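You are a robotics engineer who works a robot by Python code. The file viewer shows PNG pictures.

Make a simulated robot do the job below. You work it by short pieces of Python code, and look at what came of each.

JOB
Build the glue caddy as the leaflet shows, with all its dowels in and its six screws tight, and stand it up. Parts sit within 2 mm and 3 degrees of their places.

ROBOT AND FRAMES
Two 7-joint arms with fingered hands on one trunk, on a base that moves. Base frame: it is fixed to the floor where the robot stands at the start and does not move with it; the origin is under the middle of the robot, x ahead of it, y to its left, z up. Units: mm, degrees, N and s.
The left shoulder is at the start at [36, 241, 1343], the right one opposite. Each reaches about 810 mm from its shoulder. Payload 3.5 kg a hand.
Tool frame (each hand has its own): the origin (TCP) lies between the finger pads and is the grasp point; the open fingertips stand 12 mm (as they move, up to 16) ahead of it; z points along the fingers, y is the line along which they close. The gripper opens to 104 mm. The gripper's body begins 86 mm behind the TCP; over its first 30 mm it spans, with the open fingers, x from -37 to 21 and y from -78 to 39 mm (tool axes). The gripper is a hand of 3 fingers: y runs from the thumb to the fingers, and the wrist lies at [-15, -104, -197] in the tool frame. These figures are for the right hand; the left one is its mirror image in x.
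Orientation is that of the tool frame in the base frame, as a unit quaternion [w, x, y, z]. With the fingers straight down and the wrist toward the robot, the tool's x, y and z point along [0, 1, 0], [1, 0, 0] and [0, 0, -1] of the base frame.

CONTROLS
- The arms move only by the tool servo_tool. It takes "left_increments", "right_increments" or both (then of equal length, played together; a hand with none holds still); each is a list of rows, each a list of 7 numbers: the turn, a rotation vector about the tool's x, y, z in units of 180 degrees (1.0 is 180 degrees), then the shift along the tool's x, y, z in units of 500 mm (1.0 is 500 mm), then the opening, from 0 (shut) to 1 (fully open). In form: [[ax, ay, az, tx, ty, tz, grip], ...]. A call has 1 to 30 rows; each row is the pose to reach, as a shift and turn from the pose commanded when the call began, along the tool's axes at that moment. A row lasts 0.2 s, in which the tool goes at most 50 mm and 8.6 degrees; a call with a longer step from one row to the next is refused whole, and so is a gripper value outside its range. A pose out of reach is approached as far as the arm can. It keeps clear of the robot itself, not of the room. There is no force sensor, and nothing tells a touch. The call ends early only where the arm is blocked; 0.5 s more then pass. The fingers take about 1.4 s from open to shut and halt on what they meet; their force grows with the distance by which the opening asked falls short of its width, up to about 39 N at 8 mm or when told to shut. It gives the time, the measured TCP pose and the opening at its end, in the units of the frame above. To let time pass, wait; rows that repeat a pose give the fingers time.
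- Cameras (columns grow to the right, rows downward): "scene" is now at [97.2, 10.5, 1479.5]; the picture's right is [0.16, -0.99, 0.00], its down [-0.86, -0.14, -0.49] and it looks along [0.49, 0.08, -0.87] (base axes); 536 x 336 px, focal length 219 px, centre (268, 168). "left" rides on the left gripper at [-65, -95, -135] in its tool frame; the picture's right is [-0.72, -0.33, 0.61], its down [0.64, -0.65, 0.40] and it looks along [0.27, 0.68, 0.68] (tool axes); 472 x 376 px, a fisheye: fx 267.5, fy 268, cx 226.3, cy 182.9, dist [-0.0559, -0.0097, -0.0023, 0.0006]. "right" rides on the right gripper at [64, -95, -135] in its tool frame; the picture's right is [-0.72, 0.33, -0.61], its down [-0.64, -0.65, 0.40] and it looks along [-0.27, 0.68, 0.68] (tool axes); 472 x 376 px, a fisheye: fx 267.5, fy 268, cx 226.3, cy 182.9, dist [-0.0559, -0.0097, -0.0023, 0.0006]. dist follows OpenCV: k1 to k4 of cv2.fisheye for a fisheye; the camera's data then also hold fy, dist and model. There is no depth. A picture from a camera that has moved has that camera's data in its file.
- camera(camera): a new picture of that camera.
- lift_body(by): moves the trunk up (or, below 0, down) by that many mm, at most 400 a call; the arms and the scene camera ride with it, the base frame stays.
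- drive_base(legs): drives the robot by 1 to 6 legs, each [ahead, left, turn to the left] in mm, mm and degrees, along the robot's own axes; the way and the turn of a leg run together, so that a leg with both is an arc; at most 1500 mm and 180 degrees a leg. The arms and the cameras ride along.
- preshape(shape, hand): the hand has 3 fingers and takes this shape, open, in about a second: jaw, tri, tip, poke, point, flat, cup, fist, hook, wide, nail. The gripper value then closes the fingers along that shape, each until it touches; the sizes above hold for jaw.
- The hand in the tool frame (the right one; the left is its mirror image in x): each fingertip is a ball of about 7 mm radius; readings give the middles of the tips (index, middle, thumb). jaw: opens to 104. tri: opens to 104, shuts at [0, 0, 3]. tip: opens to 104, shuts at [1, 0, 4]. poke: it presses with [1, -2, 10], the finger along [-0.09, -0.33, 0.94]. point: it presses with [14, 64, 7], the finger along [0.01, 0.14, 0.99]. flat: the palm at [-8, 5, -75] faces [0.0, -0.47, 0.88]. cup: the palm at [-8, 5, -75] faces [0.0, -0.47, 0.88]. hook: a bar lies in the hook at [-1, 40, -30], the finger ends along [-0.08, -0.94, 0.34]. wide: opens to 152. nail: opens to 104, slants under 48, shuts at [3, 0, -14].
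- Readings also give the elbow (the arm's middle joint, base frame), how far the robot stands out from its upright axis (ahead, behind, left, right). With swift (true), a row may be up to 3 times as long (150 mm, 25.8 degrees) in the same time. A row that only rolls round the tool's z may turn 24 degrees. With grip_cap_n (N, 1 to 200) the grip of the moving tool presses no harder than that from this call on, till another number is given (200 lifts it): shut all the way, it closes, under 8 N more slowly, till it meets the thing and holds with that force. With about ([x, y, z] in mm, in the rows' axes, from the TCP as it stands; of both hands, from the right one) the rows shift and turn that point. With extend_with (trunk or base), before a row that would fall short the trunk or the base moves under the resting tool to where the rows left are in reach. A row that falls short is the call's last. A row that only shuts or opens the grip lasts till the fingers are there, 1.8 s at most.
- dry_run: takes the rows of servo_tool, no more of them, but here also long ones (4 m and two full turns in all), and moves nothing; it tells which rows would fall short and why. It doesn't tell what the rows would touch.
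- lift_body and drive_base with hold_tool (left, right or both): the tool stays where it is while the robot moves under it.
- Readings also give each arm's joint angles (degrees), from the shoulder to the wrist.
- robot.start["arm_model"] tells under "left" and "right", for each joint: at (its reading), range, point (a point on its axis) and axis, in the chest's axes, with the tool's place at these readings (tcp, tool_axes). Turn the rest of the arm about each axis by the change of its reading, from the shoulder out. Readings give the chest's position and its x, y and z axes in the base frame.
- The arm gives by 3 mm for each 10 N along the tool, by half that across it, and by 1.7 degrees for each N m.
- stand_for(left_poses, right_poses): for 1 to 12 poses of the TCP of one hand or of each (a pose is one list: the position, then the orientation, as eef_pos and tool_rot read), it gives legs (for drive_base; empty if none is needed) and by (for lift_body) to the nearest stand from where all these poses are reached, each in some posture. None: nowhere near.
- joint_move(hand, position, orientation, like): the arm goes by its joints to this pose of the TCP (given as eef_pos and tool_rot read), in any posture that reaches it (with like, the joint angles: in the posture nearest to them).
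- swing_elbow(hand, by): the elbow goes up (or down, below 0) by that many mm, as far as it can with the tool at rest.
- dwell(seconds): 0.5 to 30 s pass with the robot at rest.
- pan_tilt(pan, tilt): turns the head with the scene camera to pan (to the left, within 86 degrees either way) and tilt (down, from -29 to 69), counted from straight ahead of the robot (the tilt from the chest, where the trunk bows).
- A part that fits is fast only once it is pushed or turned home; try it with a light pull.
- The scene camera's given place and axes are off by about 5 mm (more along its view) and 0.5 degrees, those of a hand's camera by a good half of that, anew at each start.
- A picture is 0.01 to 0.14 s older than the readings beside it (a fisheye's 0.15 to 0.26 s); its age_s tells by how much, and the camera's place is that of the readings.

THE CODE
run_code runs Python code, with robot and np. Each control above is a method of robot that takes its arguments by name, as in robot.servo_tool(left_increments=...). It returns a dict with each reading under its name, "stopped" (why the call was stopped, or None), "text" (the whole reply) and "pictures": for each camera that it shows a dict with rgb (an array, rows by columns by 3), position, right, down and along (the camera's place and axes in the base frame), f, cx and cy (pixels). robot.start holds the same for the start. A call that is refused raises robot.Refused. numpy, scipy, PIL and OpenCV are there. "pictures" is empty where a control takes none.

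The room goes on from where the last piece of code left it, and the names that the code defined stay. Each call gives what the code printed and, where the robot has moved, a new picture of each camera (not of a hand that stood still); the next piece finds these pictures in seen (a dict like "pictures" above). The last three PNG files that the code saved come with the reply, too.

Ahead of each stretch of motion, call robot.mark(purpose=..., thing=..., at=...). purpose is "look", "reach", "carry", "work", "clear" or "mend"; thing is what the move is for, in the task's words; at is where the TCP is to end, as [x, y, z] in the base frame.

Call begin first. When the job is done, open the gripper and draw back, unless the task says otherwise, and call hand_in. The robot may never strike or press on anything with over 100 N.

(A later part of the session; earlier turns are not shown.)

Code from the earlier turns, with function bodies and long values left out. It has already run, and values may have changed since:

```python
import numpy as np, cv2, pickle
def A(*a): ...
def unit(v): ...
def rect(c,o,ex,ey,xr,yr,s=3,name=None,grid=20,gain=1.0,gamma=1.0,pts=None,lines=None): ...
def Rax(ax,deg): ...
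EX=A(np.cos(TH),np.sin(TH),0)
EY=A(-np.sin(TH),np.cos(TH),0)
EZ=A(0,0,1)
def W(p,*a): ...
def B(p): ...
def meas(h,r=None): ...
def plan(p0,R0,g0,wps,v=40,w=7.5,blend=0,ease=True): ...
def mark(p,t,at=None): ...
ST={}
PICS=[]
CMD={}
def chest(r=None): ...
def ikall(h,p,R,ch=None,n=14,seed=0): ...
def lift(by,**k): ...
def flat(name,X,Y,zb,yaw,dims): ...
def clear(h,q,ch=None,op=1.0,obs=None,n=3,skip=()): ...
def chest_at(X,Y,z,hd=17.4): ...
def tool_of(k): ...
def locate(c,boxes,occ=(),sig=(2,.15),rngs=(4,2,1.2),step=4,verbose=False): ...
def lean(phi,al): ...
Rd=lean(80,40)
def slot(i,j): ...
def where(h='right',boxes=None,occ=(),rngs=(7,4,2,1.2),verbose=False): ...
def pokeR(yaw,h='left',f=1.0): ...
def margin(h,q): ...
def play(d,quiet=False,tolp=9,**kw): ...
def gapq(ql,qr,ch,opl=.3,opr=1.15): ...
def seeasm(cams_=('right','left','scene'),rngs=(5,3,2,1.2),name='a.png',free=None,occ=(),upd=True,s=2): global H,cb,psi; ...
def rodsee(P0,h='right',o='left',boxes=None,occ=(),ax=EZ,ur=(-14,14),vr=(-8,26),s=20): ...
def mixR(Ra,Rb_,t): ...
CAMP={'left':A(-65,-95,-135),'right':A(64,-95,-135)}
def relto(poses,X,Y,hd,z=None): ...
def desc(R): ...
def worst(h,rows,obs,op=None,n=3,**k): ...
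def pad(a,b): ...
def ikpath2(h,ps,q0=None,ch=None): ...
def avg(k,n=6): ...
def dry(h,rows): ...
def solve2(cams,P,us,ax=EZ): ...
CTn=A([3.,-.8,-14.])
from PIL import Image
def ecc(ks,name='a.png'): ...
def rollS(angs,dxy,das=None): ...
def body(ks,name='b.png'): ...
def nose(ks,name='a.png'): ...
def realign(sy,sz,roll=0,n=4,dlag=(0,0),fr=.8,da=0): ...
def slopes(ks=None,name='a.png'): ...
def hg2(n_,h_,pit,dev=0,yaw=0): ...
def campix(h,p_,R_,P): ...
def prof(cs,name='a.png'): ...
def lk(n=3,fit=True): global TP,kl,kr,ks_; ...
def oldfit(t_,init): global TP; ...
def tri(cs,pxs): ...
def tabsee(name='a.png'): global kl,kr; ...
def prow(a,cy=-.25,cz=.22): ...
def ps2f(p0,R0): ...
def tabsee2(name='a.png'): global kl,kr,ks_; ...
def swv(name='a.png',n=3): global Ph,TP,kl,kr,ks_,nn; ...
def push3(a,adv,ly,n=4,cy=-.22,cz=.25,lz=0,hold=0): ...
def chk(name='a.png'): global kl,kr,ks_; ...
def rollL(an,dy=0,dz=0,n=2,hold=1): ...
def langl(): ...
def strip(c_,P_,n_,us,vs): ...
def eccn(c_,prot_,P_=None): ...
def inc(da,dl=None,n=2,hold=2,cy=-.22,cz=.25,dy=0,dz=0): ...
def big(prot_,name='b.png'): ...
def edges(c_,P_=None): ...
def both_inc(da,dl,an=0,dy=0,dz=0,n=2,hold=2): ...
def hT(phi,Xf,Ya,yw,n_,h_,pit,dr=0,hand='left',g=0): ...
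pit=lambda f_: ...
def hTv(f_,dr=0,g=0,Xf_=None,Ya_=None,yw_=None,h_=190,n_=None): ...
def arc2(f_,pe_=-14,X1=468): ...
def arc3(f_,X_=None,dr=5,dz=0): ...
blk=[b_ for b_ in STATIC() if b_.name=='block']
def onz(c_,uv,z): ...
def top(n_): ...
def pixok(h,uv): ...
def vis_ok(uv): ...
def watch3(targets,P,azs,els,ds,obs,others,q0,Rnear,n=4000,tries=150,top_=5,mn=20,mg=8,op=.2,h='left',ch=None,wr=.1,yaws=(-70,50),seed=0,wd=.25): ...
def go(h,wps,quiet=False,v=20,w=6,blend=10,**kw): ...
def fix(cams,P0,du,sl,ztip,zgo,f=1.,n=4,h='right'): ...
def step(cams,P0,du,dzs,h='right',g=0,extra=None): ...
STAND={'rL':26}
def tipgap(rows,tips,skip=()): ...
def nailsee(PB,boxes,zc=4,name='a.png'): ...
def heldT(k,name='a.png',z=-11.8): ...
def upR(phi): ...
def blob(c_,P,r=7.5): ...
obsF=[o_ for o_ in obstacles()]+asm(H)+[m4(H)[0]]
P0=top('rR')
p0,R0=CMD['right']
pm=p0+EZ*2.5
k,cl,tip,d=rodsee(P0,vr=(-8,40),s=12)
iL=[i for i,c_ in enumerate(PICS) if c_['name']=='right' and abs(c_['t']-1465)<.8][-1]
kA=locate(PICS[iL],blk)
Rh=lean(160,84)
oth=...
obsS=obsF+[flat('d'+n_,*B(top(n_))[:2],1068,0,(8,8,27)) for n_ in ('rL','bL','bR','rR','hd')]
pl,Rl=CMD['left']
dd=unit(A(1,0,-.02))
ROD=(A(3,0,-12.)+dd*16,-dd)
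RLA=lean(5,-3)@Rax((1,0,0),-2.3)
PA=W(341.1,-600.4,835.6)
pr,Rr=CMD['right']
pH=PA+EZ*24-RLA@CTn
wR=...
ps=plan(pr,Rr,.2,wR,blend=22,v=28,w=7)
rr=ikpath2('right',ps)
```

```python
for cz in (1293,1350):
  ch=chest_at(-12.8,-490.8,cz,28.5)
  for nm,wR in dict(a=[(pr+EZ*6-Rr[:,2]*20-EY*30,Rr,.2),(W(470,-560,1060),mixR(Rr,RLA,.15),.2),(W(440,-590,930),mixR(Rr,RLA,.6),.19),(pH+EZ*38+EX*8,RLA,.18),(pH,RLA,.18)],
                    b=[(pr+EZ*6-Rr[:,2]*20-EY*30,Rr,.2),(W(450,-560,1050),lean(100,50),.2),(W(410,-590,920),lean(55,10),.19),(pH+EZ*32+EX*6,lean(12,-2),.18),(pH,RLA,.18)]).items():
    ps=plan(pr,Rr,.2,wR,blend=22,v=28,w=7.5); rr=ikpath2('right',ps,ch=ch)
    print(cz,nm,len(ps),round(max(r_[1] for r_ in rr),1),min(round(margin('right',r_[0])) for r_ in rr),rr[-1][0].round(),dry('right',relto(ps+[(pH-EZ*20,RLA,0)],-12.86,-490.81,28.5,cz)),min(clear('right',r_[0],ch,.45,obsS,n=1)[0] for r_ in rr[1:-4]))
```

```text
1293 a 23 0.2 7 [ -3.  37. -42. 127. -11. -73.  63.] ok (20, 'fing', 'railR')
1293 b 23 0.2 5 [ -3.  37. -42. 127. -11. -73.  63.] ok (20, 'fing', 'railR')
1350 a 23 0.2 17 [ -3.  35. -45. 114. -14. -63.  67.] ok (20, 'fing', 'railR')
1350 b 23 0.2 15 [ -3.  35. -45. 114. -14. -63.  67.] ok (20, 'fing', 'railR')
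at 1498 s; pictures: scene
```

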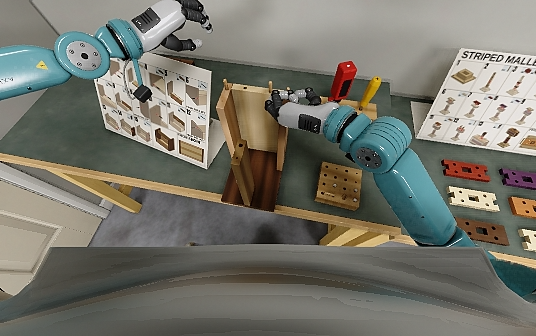

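```python
mark('reach','dowel',PA+EZ*6-RLA@CTn)
lift(50,hold_tool='both')
pr,Rr=CMD['right']; pl,Rl=CMD['left']; pl0=pl.copy(); Rl0=Rl.copy()
wR=[(pr+EZ*8-Rr[:,2]*20-EY*34,Rr,.2),(W(470,-562,1060),mixR(Rr,RLA,.15),.2),(W(440,-592,935),mixR(Rr,RLA,.6),.19),(pH+EZ*42+EX*8,RLA,.18),(pH+EZ*2,RLA,.18)]
ps=plan(pr,Rr,.2,wR,blend=22,v=28,w=7.5); rowsL=plan(pl,Rl,.2,[(pl+W(-125,8,-8),Rl,.2)],v=12); a_,b_=pad(rowsL,ps)
assert dry('right',ps)=='ok' and dry('left',rowsL)=='ok'
play({'left':a_,'right':b_},grip_cap_n=30)
k,p,R,e=nailsee(PA,blk)
```

```text
left bench [ 525.31 -243.53 1146.8 ] off [0. 0. 0.] ang [0. 0. 0.] open 19.6 q [76.0, 55.4, -93.3, 99.8, -94.4, -10.0, 157.3] elbow [ 116.   13. 1282.]
right bench [ 452.66 -444.61 1094.5 ] off [0. 0. 0.] ang [0. 0. 0.] open 21.9 q [8.7, 23.8, -32.4, 122.5, 31.8, -30.9, -90.7] elbow [ 143. -816. 1061.]
t 1499.6 robot bench [ -12.77 -490.84] head 28.5 chest z 1340.4 stopped None
left bench [ 400.77 -233.32 1140.1 ] off [0.45 2.21 1.3 ] ang [ 0.04  0.09 -0.17] open 19.6 q [68.1, 75.2, -93.8, 124.8, -78.9, -15.7, 134.2] elbow [  14.   47. 1298.]
right bench [ 343.66 -601.81  847.3 ] off [ 1.01  0.73 -0.21] ang [ 0.09 -0.04  0.09] open 19.5 q [-17.8, 12.5, -19.6, 116.4, -14.3, -57.7, 35.0] elbow [   3. -793. 1052.]
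t 1505.5 robot bench [ -12.77 -490.84] head 28.5 chest z 1341.0 stopped None
pinch [ 1.7  1.5 25.9] tool [1.3 1.8 0.1] tips z [27.0, 26.1] [[3.1, 16.0, -14.4], [1.8, -18.5, -14.9]] lag [ 1.   0.7 -0.2] open 19.5
at 1505 s; pictures: scene, right, left, a.png
```

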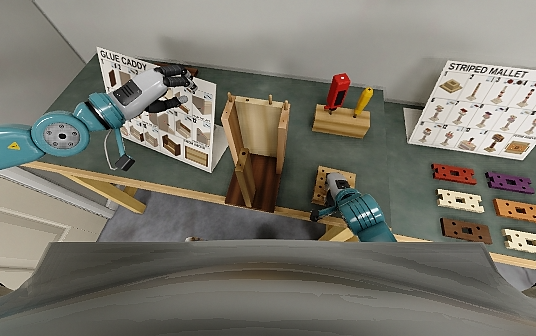

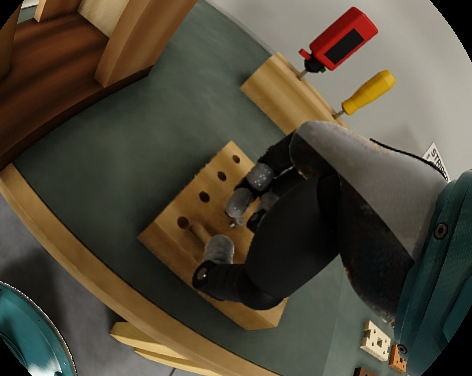

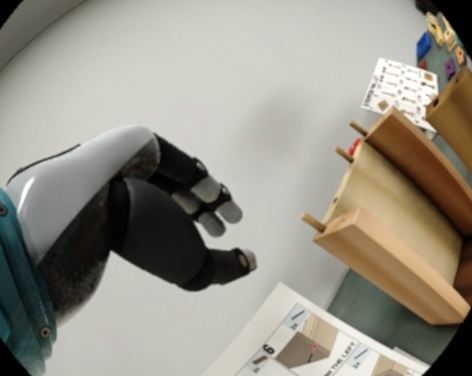

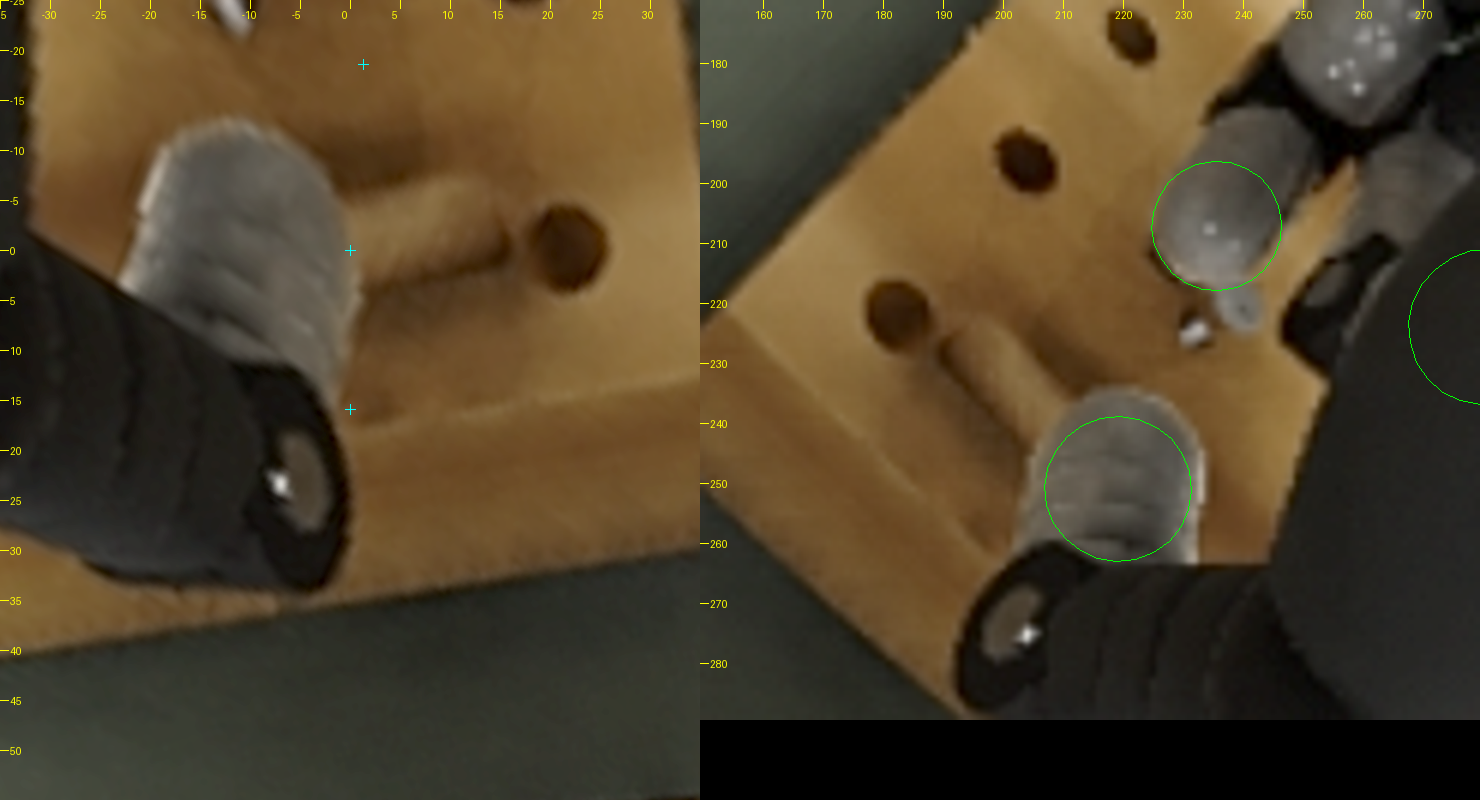

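```python
PB=PA+RLA[:,1]*A(1,1,0)*.6; e=p+R@CTn-PB
p0,R0=CMD['right']; p1=p0-e*A(.8,.8,1)+EZ*7.0
play({'right':[(p0+(p1-p0)*f_,R0,.18) for f_ in (.25,.55,.8,.94,1)]},quiet=True)
k,p,R,e=nailsee(PB,blk)
```

```text
pinch [-0.5  0.6  8.1] tool [ 0.7 -0.5  0. ] tips z [9.2, 8.2] [[3.1, 16.0, -14.4], [1.8, -18.5, -14.9]] lag [-0.   0.9  0.5] open 19.5
at 1507 s; pictures: scene, right, a.png
```

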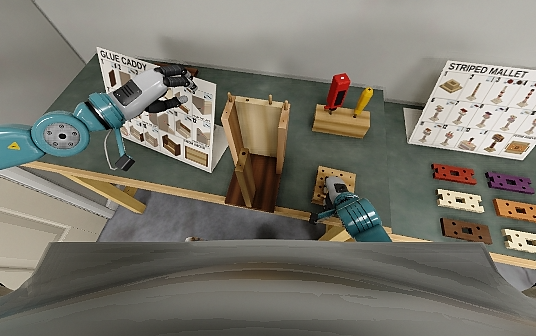

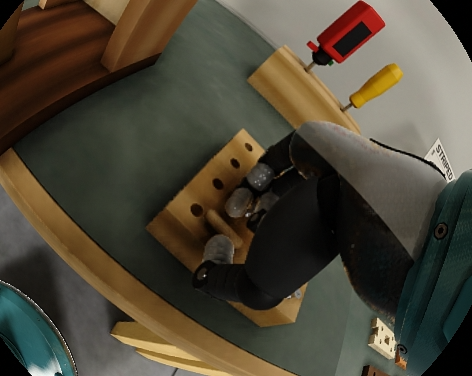

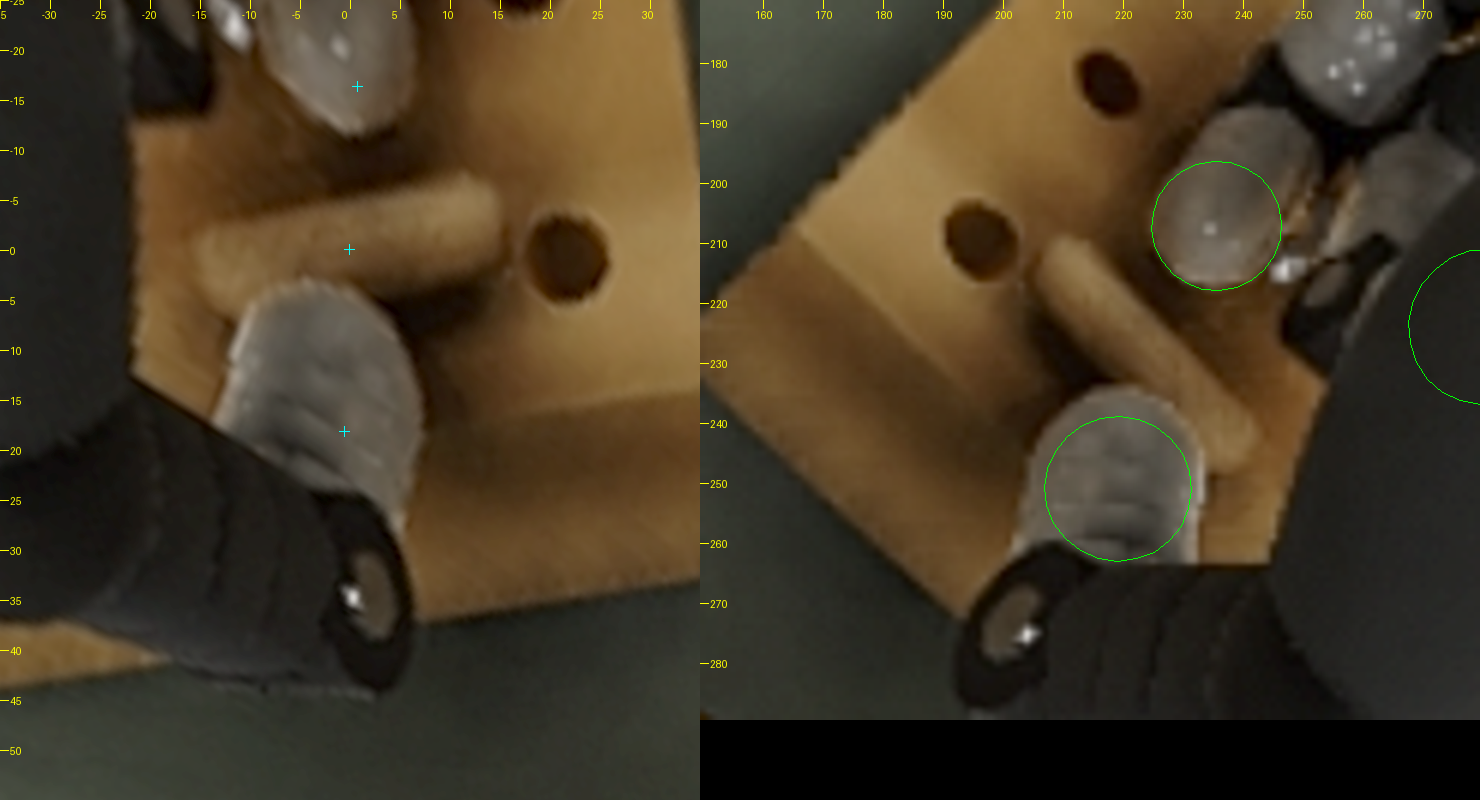

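```python
p0,R0=CMD['right']; R1=R0@Rax((1,0,0),1.0); p1=p0+R0@CTn-EZ*2.7-R0[:,0]*A(1,1,0)*1.8+R0[:,1]*A(1,1,0)*.4-R1@CTn
play({'right':[(p0+(p1-p0)*.6,R1,.18),(p1,R1,.18),(p1,R1,.18)]},quiet=True); lg=B(meas('right')[0]-p1); print(lg,ST['r']['right_fingertips'])
p2=p1+EZ*max(0,lg[2]-1.2)
play({'right':[(p2,R1,0)]*6},quiet=True,grip_cap_n=5)
k,p,R,e=nailsee(PB,blk)
```

```text
[-0.69  1.18  2.42] [[3.7, 16.7, -13.7], [-8.8, -2.8, -48.1], [3.3, -17.3, -15.6]]
pinch [-0.2 -1.4  6.2] tool [-1.4 -0.3 -0.1] tips z [6.4, 7.9] [[4.3, 6.5, -13.9], [2.1, -11.6, -16.0]] lag [-0.8  0.8  0.8] open 4.6
at 1509 s; pictures: scene, right, a.png
```

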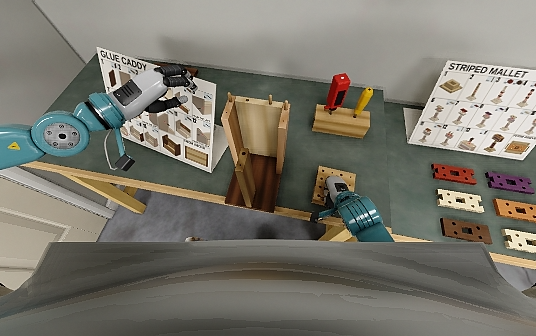

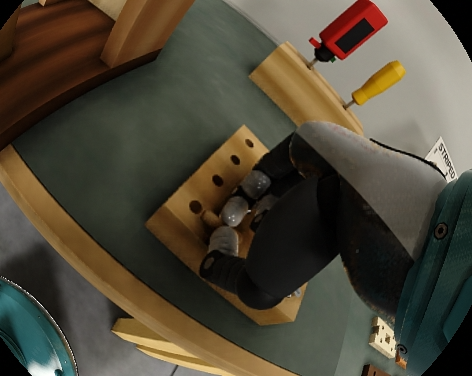

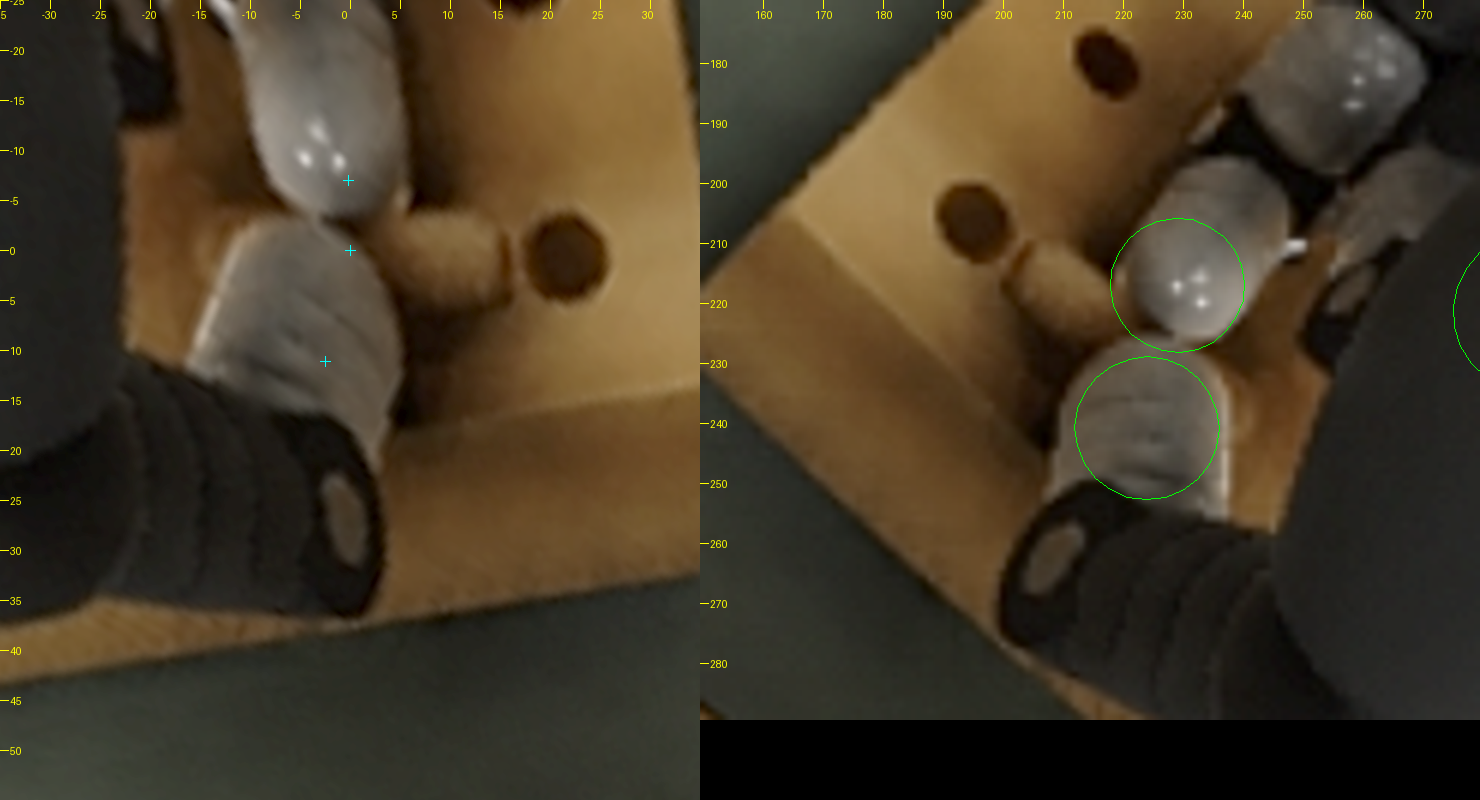

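```python
p0,R0=CMD['right']
mark('carry','dowel',p0+EZ*20)
play({'right':[(p0+EZ*z+EX*x,R0,0) for z,x in ((2,0),(7,0),(14,0),(19,1))]},quiet=True)
k,p,R=where('right',blk); k=avg(k,2); print(ST['r']['right_opening'],ST['r']['right_fingertips']); heldT(k)
dd=unit(A(1,-.04,0)); ROD=(A(3,-2,-12.)+dd*17,-dd)
P0=top('hd'); pr,Rr=CMD['right']; opts=[]
for phi in (125,132,140):
    Ri=upR(phi); pe=P0+EZ*14-Ri@ROD[0]
    wR=[(pr+EZ*25+EX*8,Rr,0),(W(420,-570,940),lean(60,15),0),(W(410,-505,1075),lean(110,65),0),(pe+EZ*14-EY*30+EX*10,Ri,0),(pe,Ri,0)]
    ps=plan(pr,Rr,0,wR,blend=25,v=26,w=7); rr=ikpath2('right',ps+[(pe-EZ*18,Ri,0)]); w_=worst('right',ps[2:],obsS,op=.3); d1=dry('right',ps+[(pe-EZ*18,Ri,0)])
    print(phi,len(ps),w_,d1,rr[-1][0].round(),min(round(margin('right',r_[0])) for r_ in rr),[round(r_[0][5]) for r_ in rr[::2]]); opts.append((ps,pe))
```

```text
3.9 [[4.3, 6.5, -13.9], [-7.8, -3.1, -55.7], [2.1, -11.6, -16.0]]
125 28 (np.float64(0.1), 9, [(3, 'thumb', 'dhd'), (11, 'fing', 'dhd'), (16, 'fing', 'handle')]) ok [ 16.  30. -65. 122. -26. -12. -38.] 9 [-64, -68, -65, -61, -59, -57, -54, -49, -43, -35, -29, -23, -16, -15, -12]
132 29 (np.float64(0.1), 10, [(3, 'thumb', 'dhd'), (15, 'fing', 'dhd'), (16, 'fing', 'handle')]) ok [ 23.  34. -69. 120. -19.  -5. -38.] 10 [-64, -68, -65, -62, -59, -57, -55, -50, -44, -38, -30, -21, -13, -7, -8]
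140 29 (np.float64(0.1), 10, [(2, 'thumb', 'dhd'), (16, 'fing', 'handle'), (18, 'fing', 'dhd')]) ok [ 30.  37. -72. 117. -39.   4. -12.] 10 [-64, -68, -65, -62, -59, -57, -55, -50, -44, -37, -30, -17, -5, 2, 1]
at 1510 s; pictures: scene, right, a.png
```

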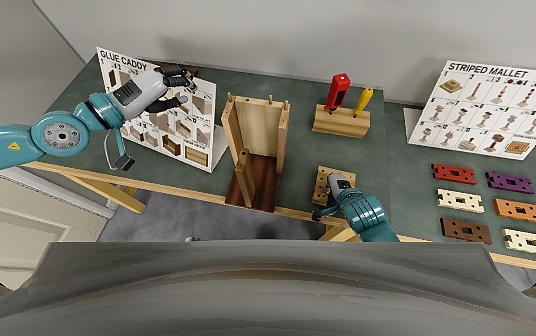

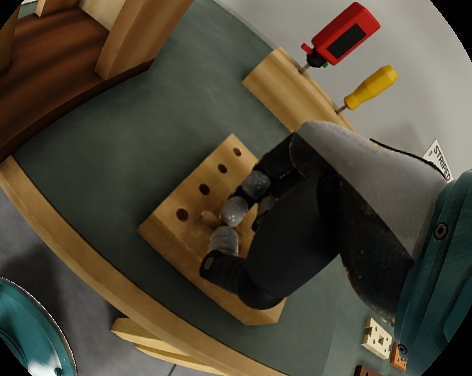

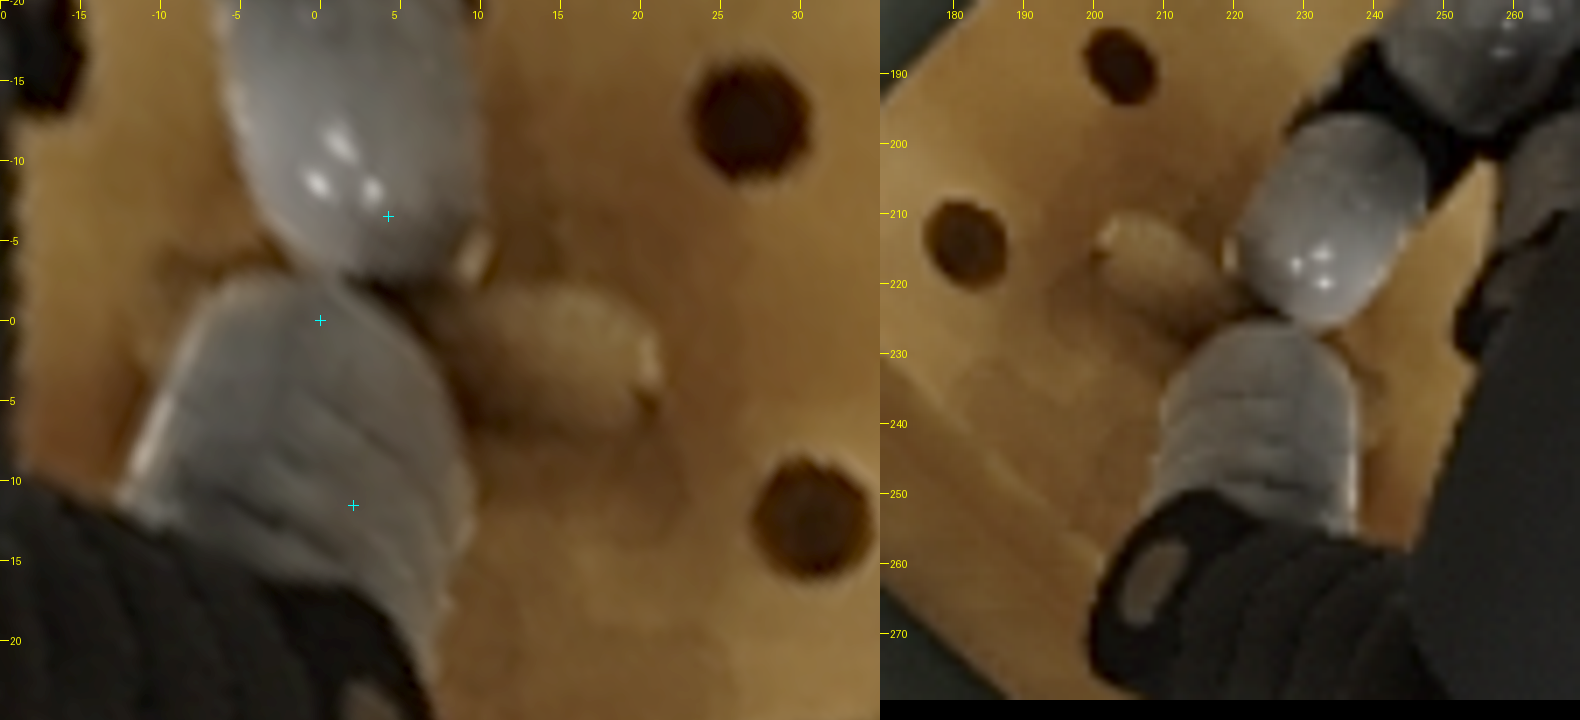

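```python
Ri=upR(123); pe=P0+EZ*14-Ri@ROD[0]
wR=[(pr+EZ*25+EX*8,Rr,0),(W(420,-570,940),lean(60,15),0),(W(405,-508,1080),lean(110,65),0),(pe+EZ*14-EY*30+EX*10,Ri,0),(pe,Ri,0)]
ps=plan(pr,Rr,0,wR,blend=25,v=26,w=7.5); obs_=[o_ for o_ in obsS if o_.name!='dhd']; w_=worst('right',ps[2:],obs_,op=.3); d1=dry('right',ps+[(pe-EZ*18,Ri,0)]); print(len(ps),w_,d1); assert d1=='ok' and w_[2][0][0]>12
mark('carry','dowel',pe)
play({'right':ps+[ps[-1]]})
cams=seeasm(name=None,free=dict(AX=3,AY=3,Aa=2)); P0=top('hd')
k,cl,tip,d=rodsee(P0,vr=(-8,50),s=14); print(blob(cl,P0))
```

```text
27 (np.float64(0.1), 8, [(16, 'fing', 'handle'), (19, 'thumb', 'handle'), (23, 'fing', 'railR')]) ok
right bench [ 322.92 -364.02 1103.5 ] off [-0.85 -0.89  1.12] ang [-0.06  0.07 -0.07] open 2.7 q [11.3, 27.7, -59.0, 126.0, -7.6, -15.6, -59.4] elbow [ 145. -828. 1066.]
t 1516.3 robot bench [ -12.77 -490.84] head 28.5 chest z 1341.0 stopped None
AX=374.68(0.57) AY=-372.37(0.51) Aa=-0.11(0.10)
resid [(2043, 222, 0.13), (2044, 311, 0.22), (2045, 292, 0.2)]
pred tip [ 0.46  1.22 16.59] dir [-0.  0.  1.] vis-cmd [0.52 0.25 2.59] open 2.7 [[3.9, 5.4, -14.1], [2.7, -10.9, -15.1]]
right u [-0.93 -0.36  0.  ] cam [  53.59 -140.22  -30.72]
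left u [ 0.9  -0.44  0.  ] cam [ 85.57 176.58  75.36]
[-0.31  0.09]
at 1516 s; pictures: scene, right, b.png
```

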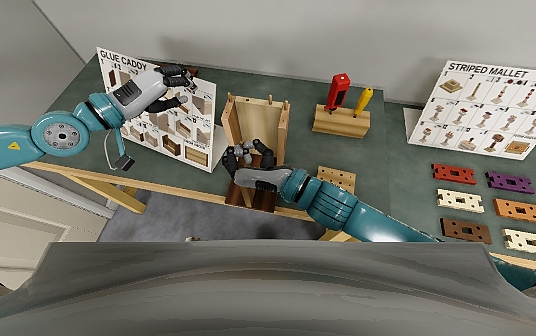

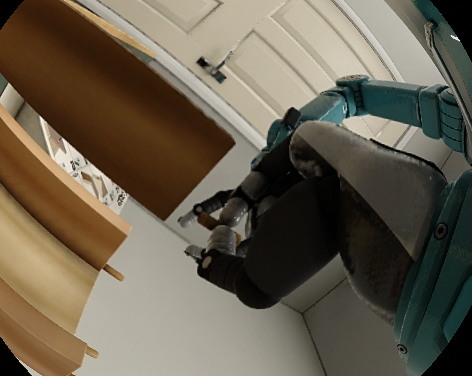

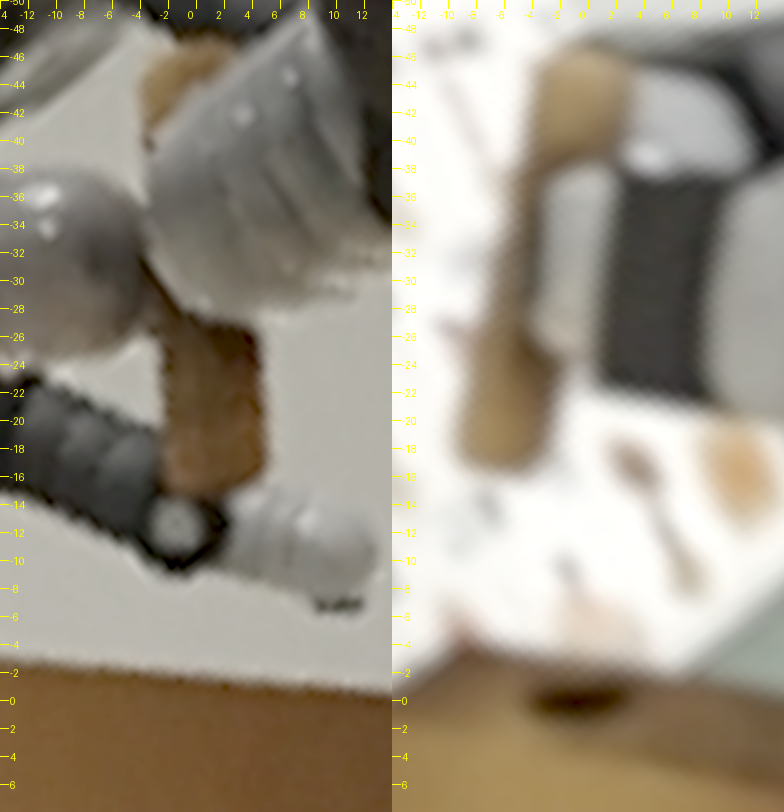

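```python
rows=fix((k,cl),P0,(1.4,-5.4),(-.055,.215),15.5,5,n=5); print(desc(rows[-1][1]),dry('right',rows+[(rows[-1][0]-EZ*10,rows[-1][1],0)]),worst('right',rows,obs_,op=.3),ikpath2('right',rows)[-1][0].round())
p,R=tool_of(k); e_=solve2((k,cl),P0,(1.4,-5.4)); s_=solve2((k,cl),P0,(-.055,.215)); tipT=R.T@(P0+e_+EZ*15.5-p); dT=R.T@unit(EZ+s_); print(tipT,dT,tipT+dT*(tipT[0]-3.3)/-dT[0])
```

```text
err [-3.5  5.2  0. ] slope [ 0.14 -0.21  0.  ] move [  1.2  -1.5 -12.1]
y az 123 el -3 | z az 33 tilt 77 ok (np.float64(0.0), 13, [(10, 'fing', 'handle'), (15, 'thumb', 'handle'), (27, 'palm', 'handle')]) [ 24.  29. -67. 131.   0. -36. -53.]
[21.12 -1.58 -6.52] [-0.97 -0.06 -0.22] [  3.3   -2.59 -10.61]
at 1516 s; pictures: scene
```

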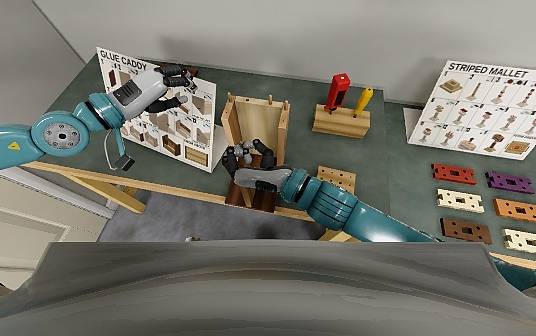

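```python
play({'right':rows+[rows[-1]]},quiet=True)
k,cl,tip,d=rodsee(P0,vr=(-8,40),s=16)
```

```text
pred tip [ 3.49 -3.02  7.85] dir [-0.13  0.2   0.97] vis-cmd [-0.11  1.23  2.53] open 3.0 [[3.9, 5.4, -14.1], [2.5, -10.8, -16.3]]
right u [-0.93 -0.37  0.  ] cam [  60.66 -150.26   -2.96]
left u [ 0.9  -0.44  0.  ] cam [ 85.52 176.43  75.38]
at 1518 s; pictures: scene, right, b.png
```

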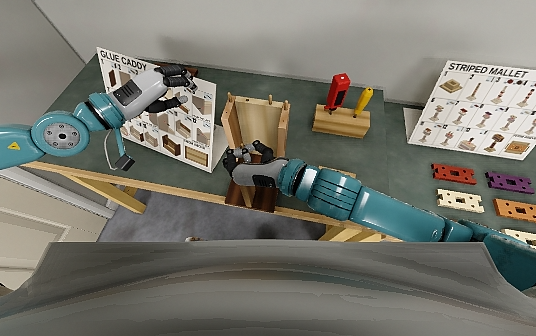

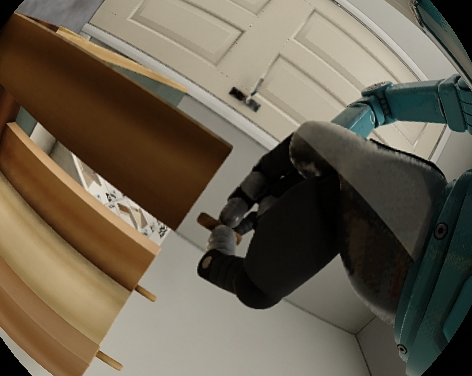

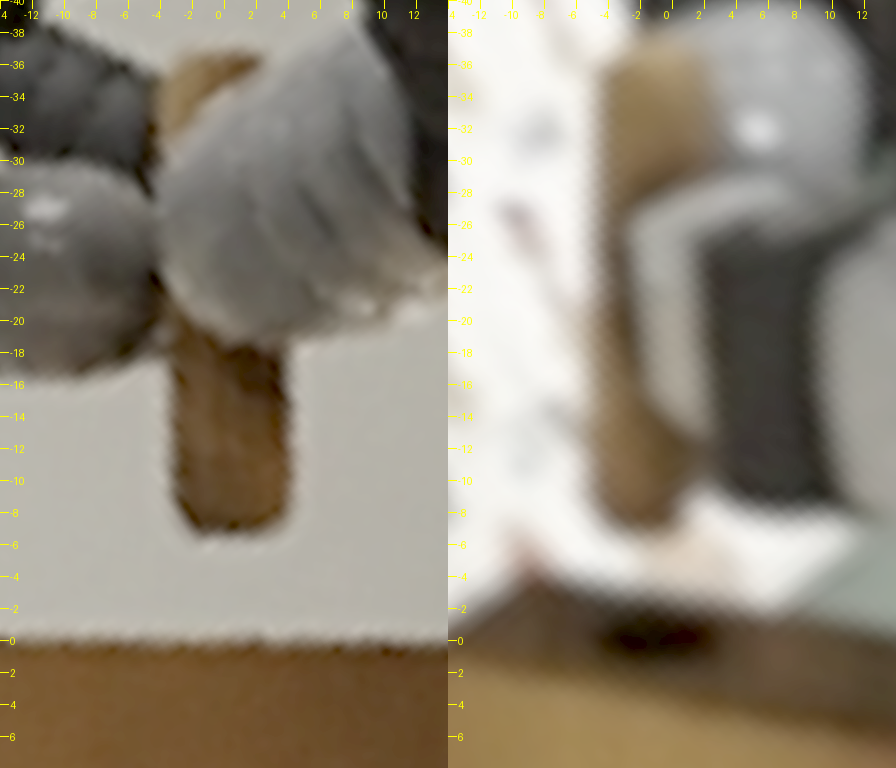

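```python
step((k,cl),P0,(.4,-.6),(2.5,4.5,5.3,5.3))
k,cl,tip,d=rodsee(P0,vr=(-8,36),s=18)
```

```text
asked [ 0.5 -0.3 -0. ] moved [ 0.2 -2.1 -4.3] lag [ 0.3 -2.3  1.6]
pred tip [ 3.17 -3.93  3.38] dir [-0.13  0.2   0.97] vis-cmd [-0.95  0.58  3.38] open 3.0 [[3.9, 5.4, -14.1], [2.5, -10.8, -16.3]]
right u [-0.93 -0.37  0.  ] cam [  60.36 -151.17   -7.51]
left u [ 0.9  -0.44  0.  ] cam [ 85.53 176.38  75.55]
at 1519 s; pictures: scene, right, b.png
```

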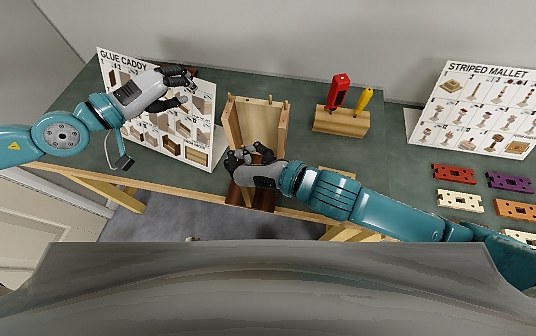

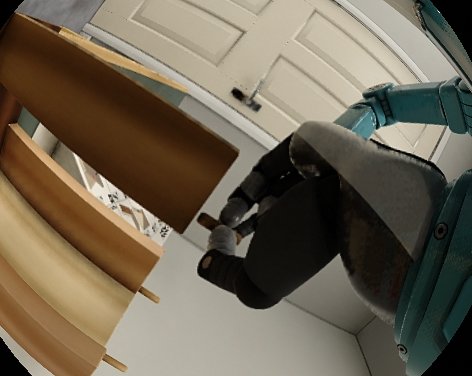

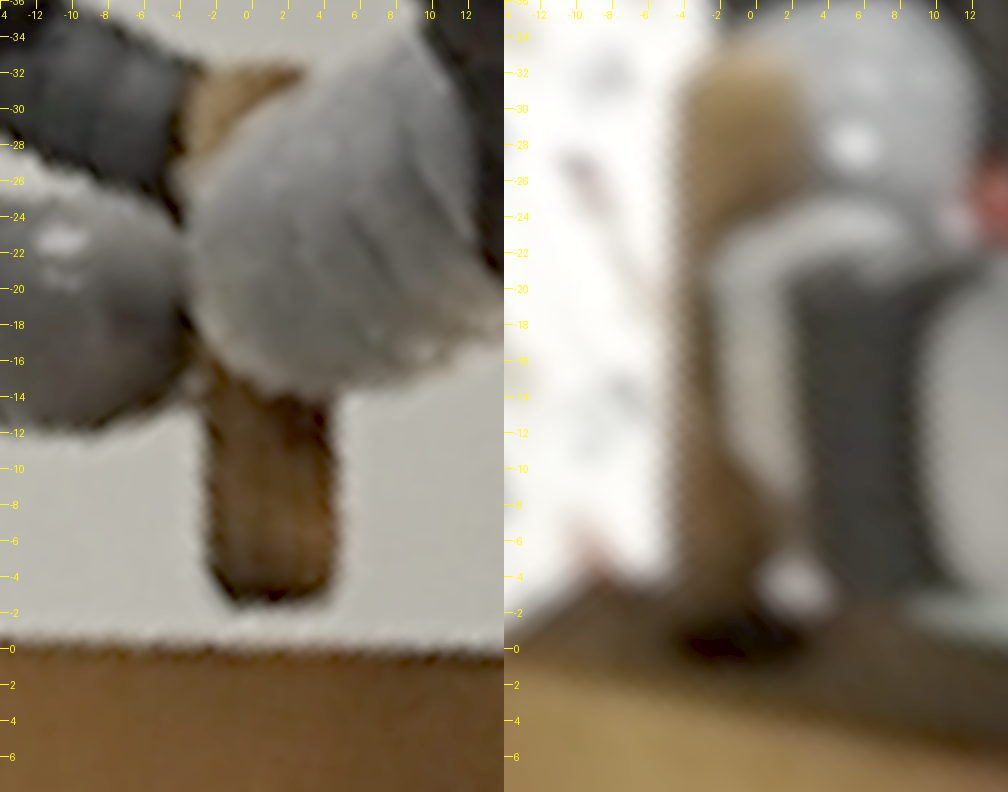

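```python
step((k,cl),P0,(.9,-.3),(.5,1.8,2.3))
k,cl,tip,d=rodsee(P0,vr=(-8,36),s=18)
```

```text
asked [ 0.7  0.7 -0. ] moved [ 1.   2.2 -1.9] lag [ 0.6 -0.8  2. ]
pred tip [ 4.61 -2.29  1.34] dir [-0.13  0.2   0.97] vis-cmd [-0.19  1.5   3.64] open 3.0 [[3.9, 5.4, -14.1], [2.5, -10.8, -16.3]]
right u [-0.92 -0.38  0.  ] cam [  61.8  -149.52   -9.56]
left u [ 0.9  -0.44  0.  ] cam [ 85.54 176.46  75.44]
at 1519 s; pictures: scene, b.png
```

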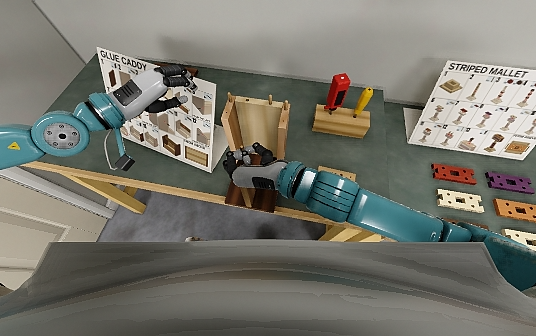

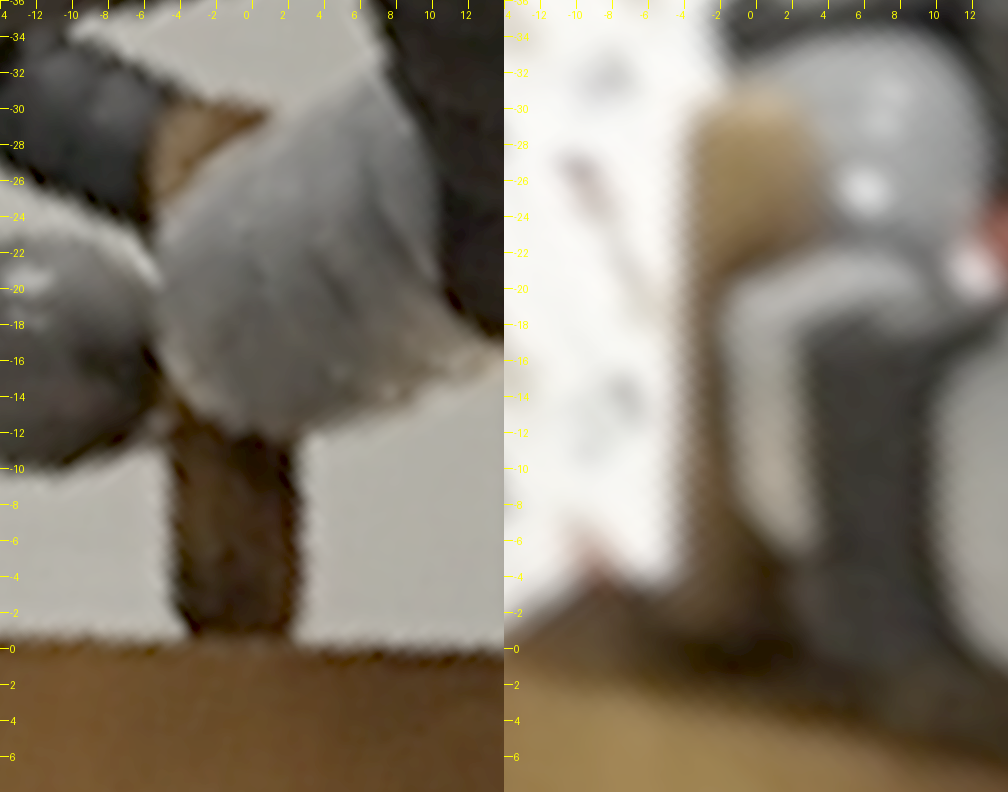

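```python
mark('work','dowel',CMD['right'][0]-EZ*6)
step((k,cl),P0,(-.6,.15),(.3,1.5,2.8))
k,cl,tip,d=rodsee(P0,vr=(-8,36),s=18)
```

```text
asked [-0.4 -0.5 -0. ] moved [-1.  -0.9 -3.3] lag [ 0.1 -1.2  1.5]
pred tip [ 3.62 -3.06 -1.51] dir [-0.13  0.2   0.97] vis-cmd [-0.74  1.24  3.61] open 3.0 [[3.9, 5.4, -14.1], [2.5, -10.8, -16.3]]
right u [-0.93 -0.37  0.  ] cam [  60.75 -150.29  -12.69]
left u [ 0.9  -0.44  0.  ] cam [ 85.74 176.13  75.56]
at 1520 s; pictures: scene, b.png
```

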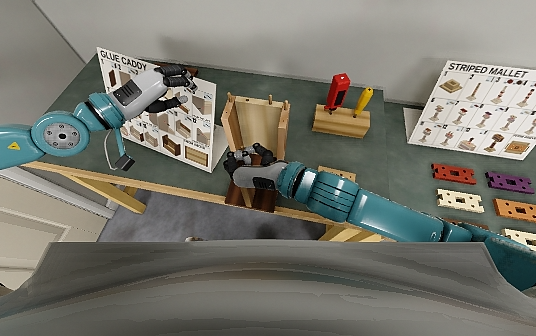

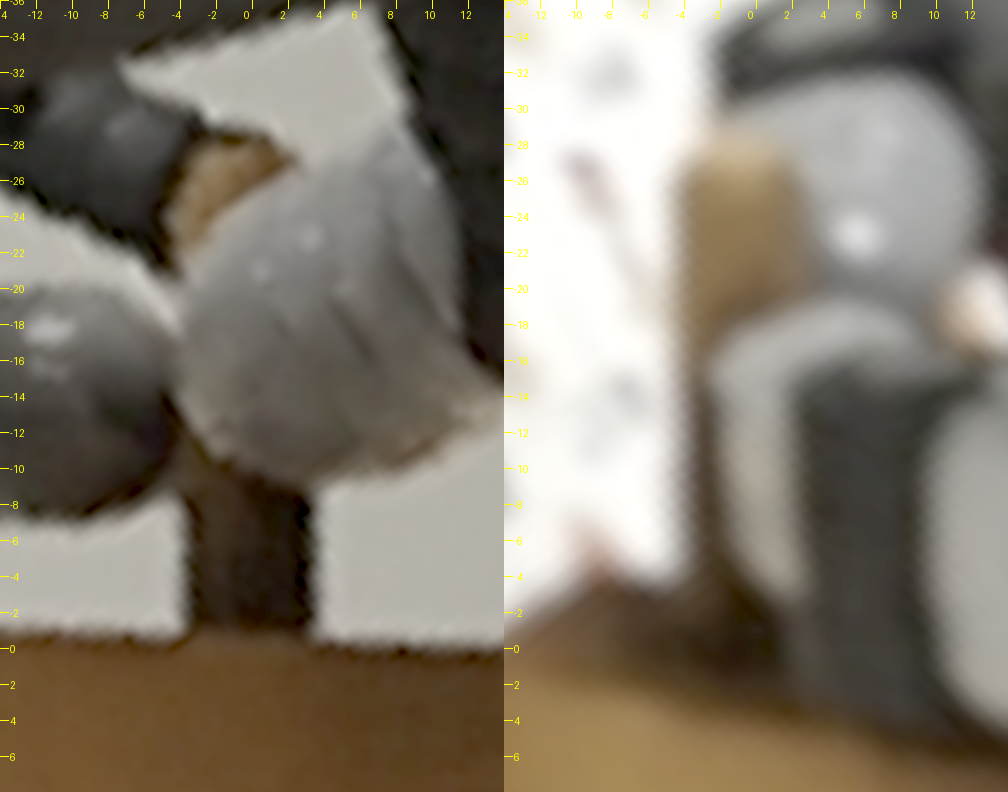

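```python
step((k,cl),P0,(-.4,0),(1.5,3))
k,cl,tip,d=rodsee(P0,vr=(-8,36),s=18)
```

```text
asked [-0.2 -0.5 -0. ] moved [ 0.8  0.4 -2.4] lag [ 1.2 -0.4  2.1]
pred tip [ 3.78 -3.   -3.33] dir [-0.13  0.2   0.97] vis-cmd [-0.36  1.8   4.78] open 2.4 [[4.0, 7.2, -13.8], [1.9, -12.0, -14.9]]
right u [-0.93 -0.38  0.  ] cam [  60.83 -150.28  -14.38]
left u [ 0.9  -0.44  0.  ] cam [ 85.74 176.24  75.19]
at 1521 s; pictures: scene, b.png
```

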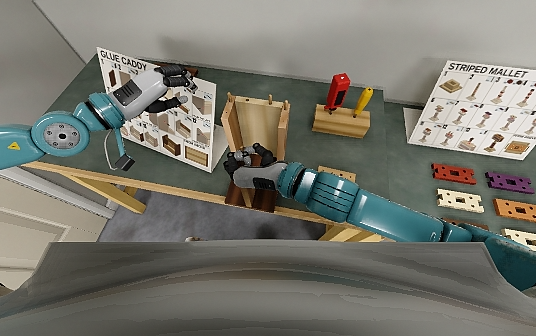

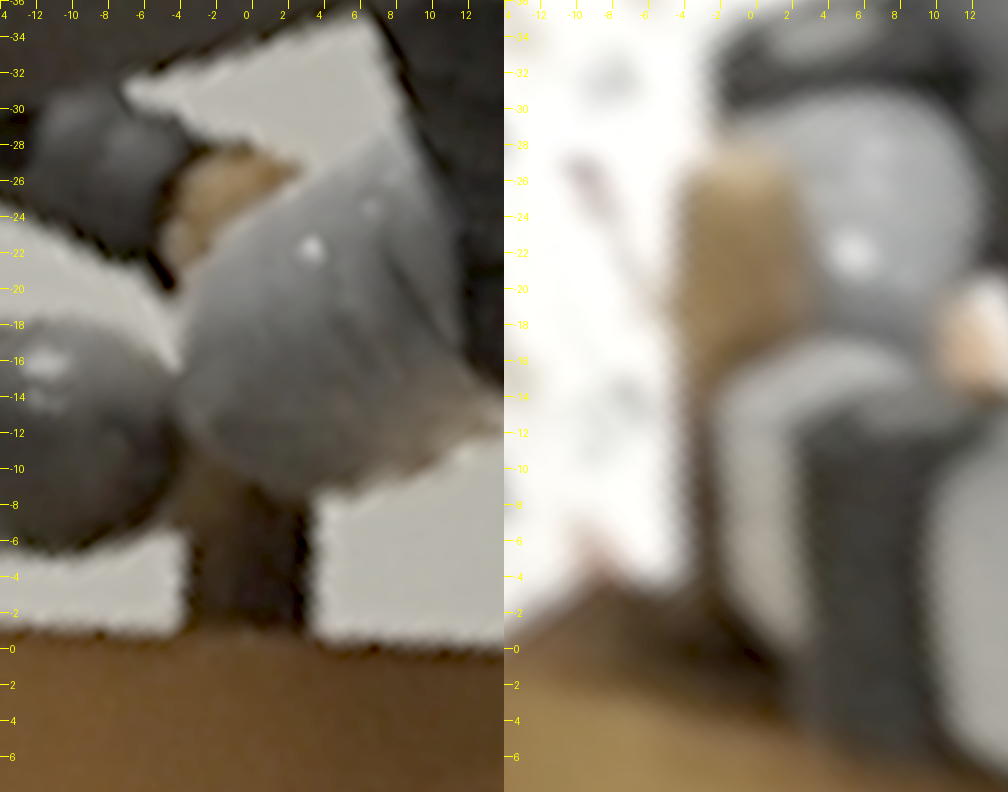

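```python
step((k,cl),P0,(-.8,0),(.5,1.2))
k,cl,tip,d=rodsee(P0,vr=(-8,36),s=14); Image.open('b.png').save('a.png')
p0,R0=CMD['right']; pm=p0+EZ*2.5
mark('clear','dowel',pm+EZ*40)
play({'right':[(pm,R0,0),(pm,R0,.1),(pm,R0,.17),(pm,R0,.2)]},quiet=True)
k,cl,tip,d=rodsee(P0,vr=(-8,36),s=14); STAND['hd']=28
```

```text
asked [-0.5 -1.  -0. ] moved [-1.7 -0.2  0.2] lag [-0.1  0.4  3.5]
pred tip [ 3.75 -3.64 -4.62] dir [-0.13  0.2   0.97] vis-cmd [0.08 2.12 4.71] open 2.1 [[4.5, 7.4, -13.1], [1.3, -10.9, -14.6]]
right u [-0.93 -0.37  0.  ] cam [  60.72 -150.93  -15.84]
left u [ 0.9  -0.44  0.  ] cam [ 86.17 176.27  75.47]
pred tip [ 2.58 -4.33 -4.98] dir [-0.13  0.2   0.97] vis-cmd [-1.1   1.46  1.81] open 21.0 [[2.5, 18.5, -13.9], [2.0, -17.8, -15.7]]
right u [-0.93 -0.37  0.  ] cam [  59.73 -151.59  -15.73]
left u [ 0.9  -0.44  0.  ] cam [ 85.85 176.22  75.06]
at 1524 s; pictures: scene, right, a.png, b.png
```

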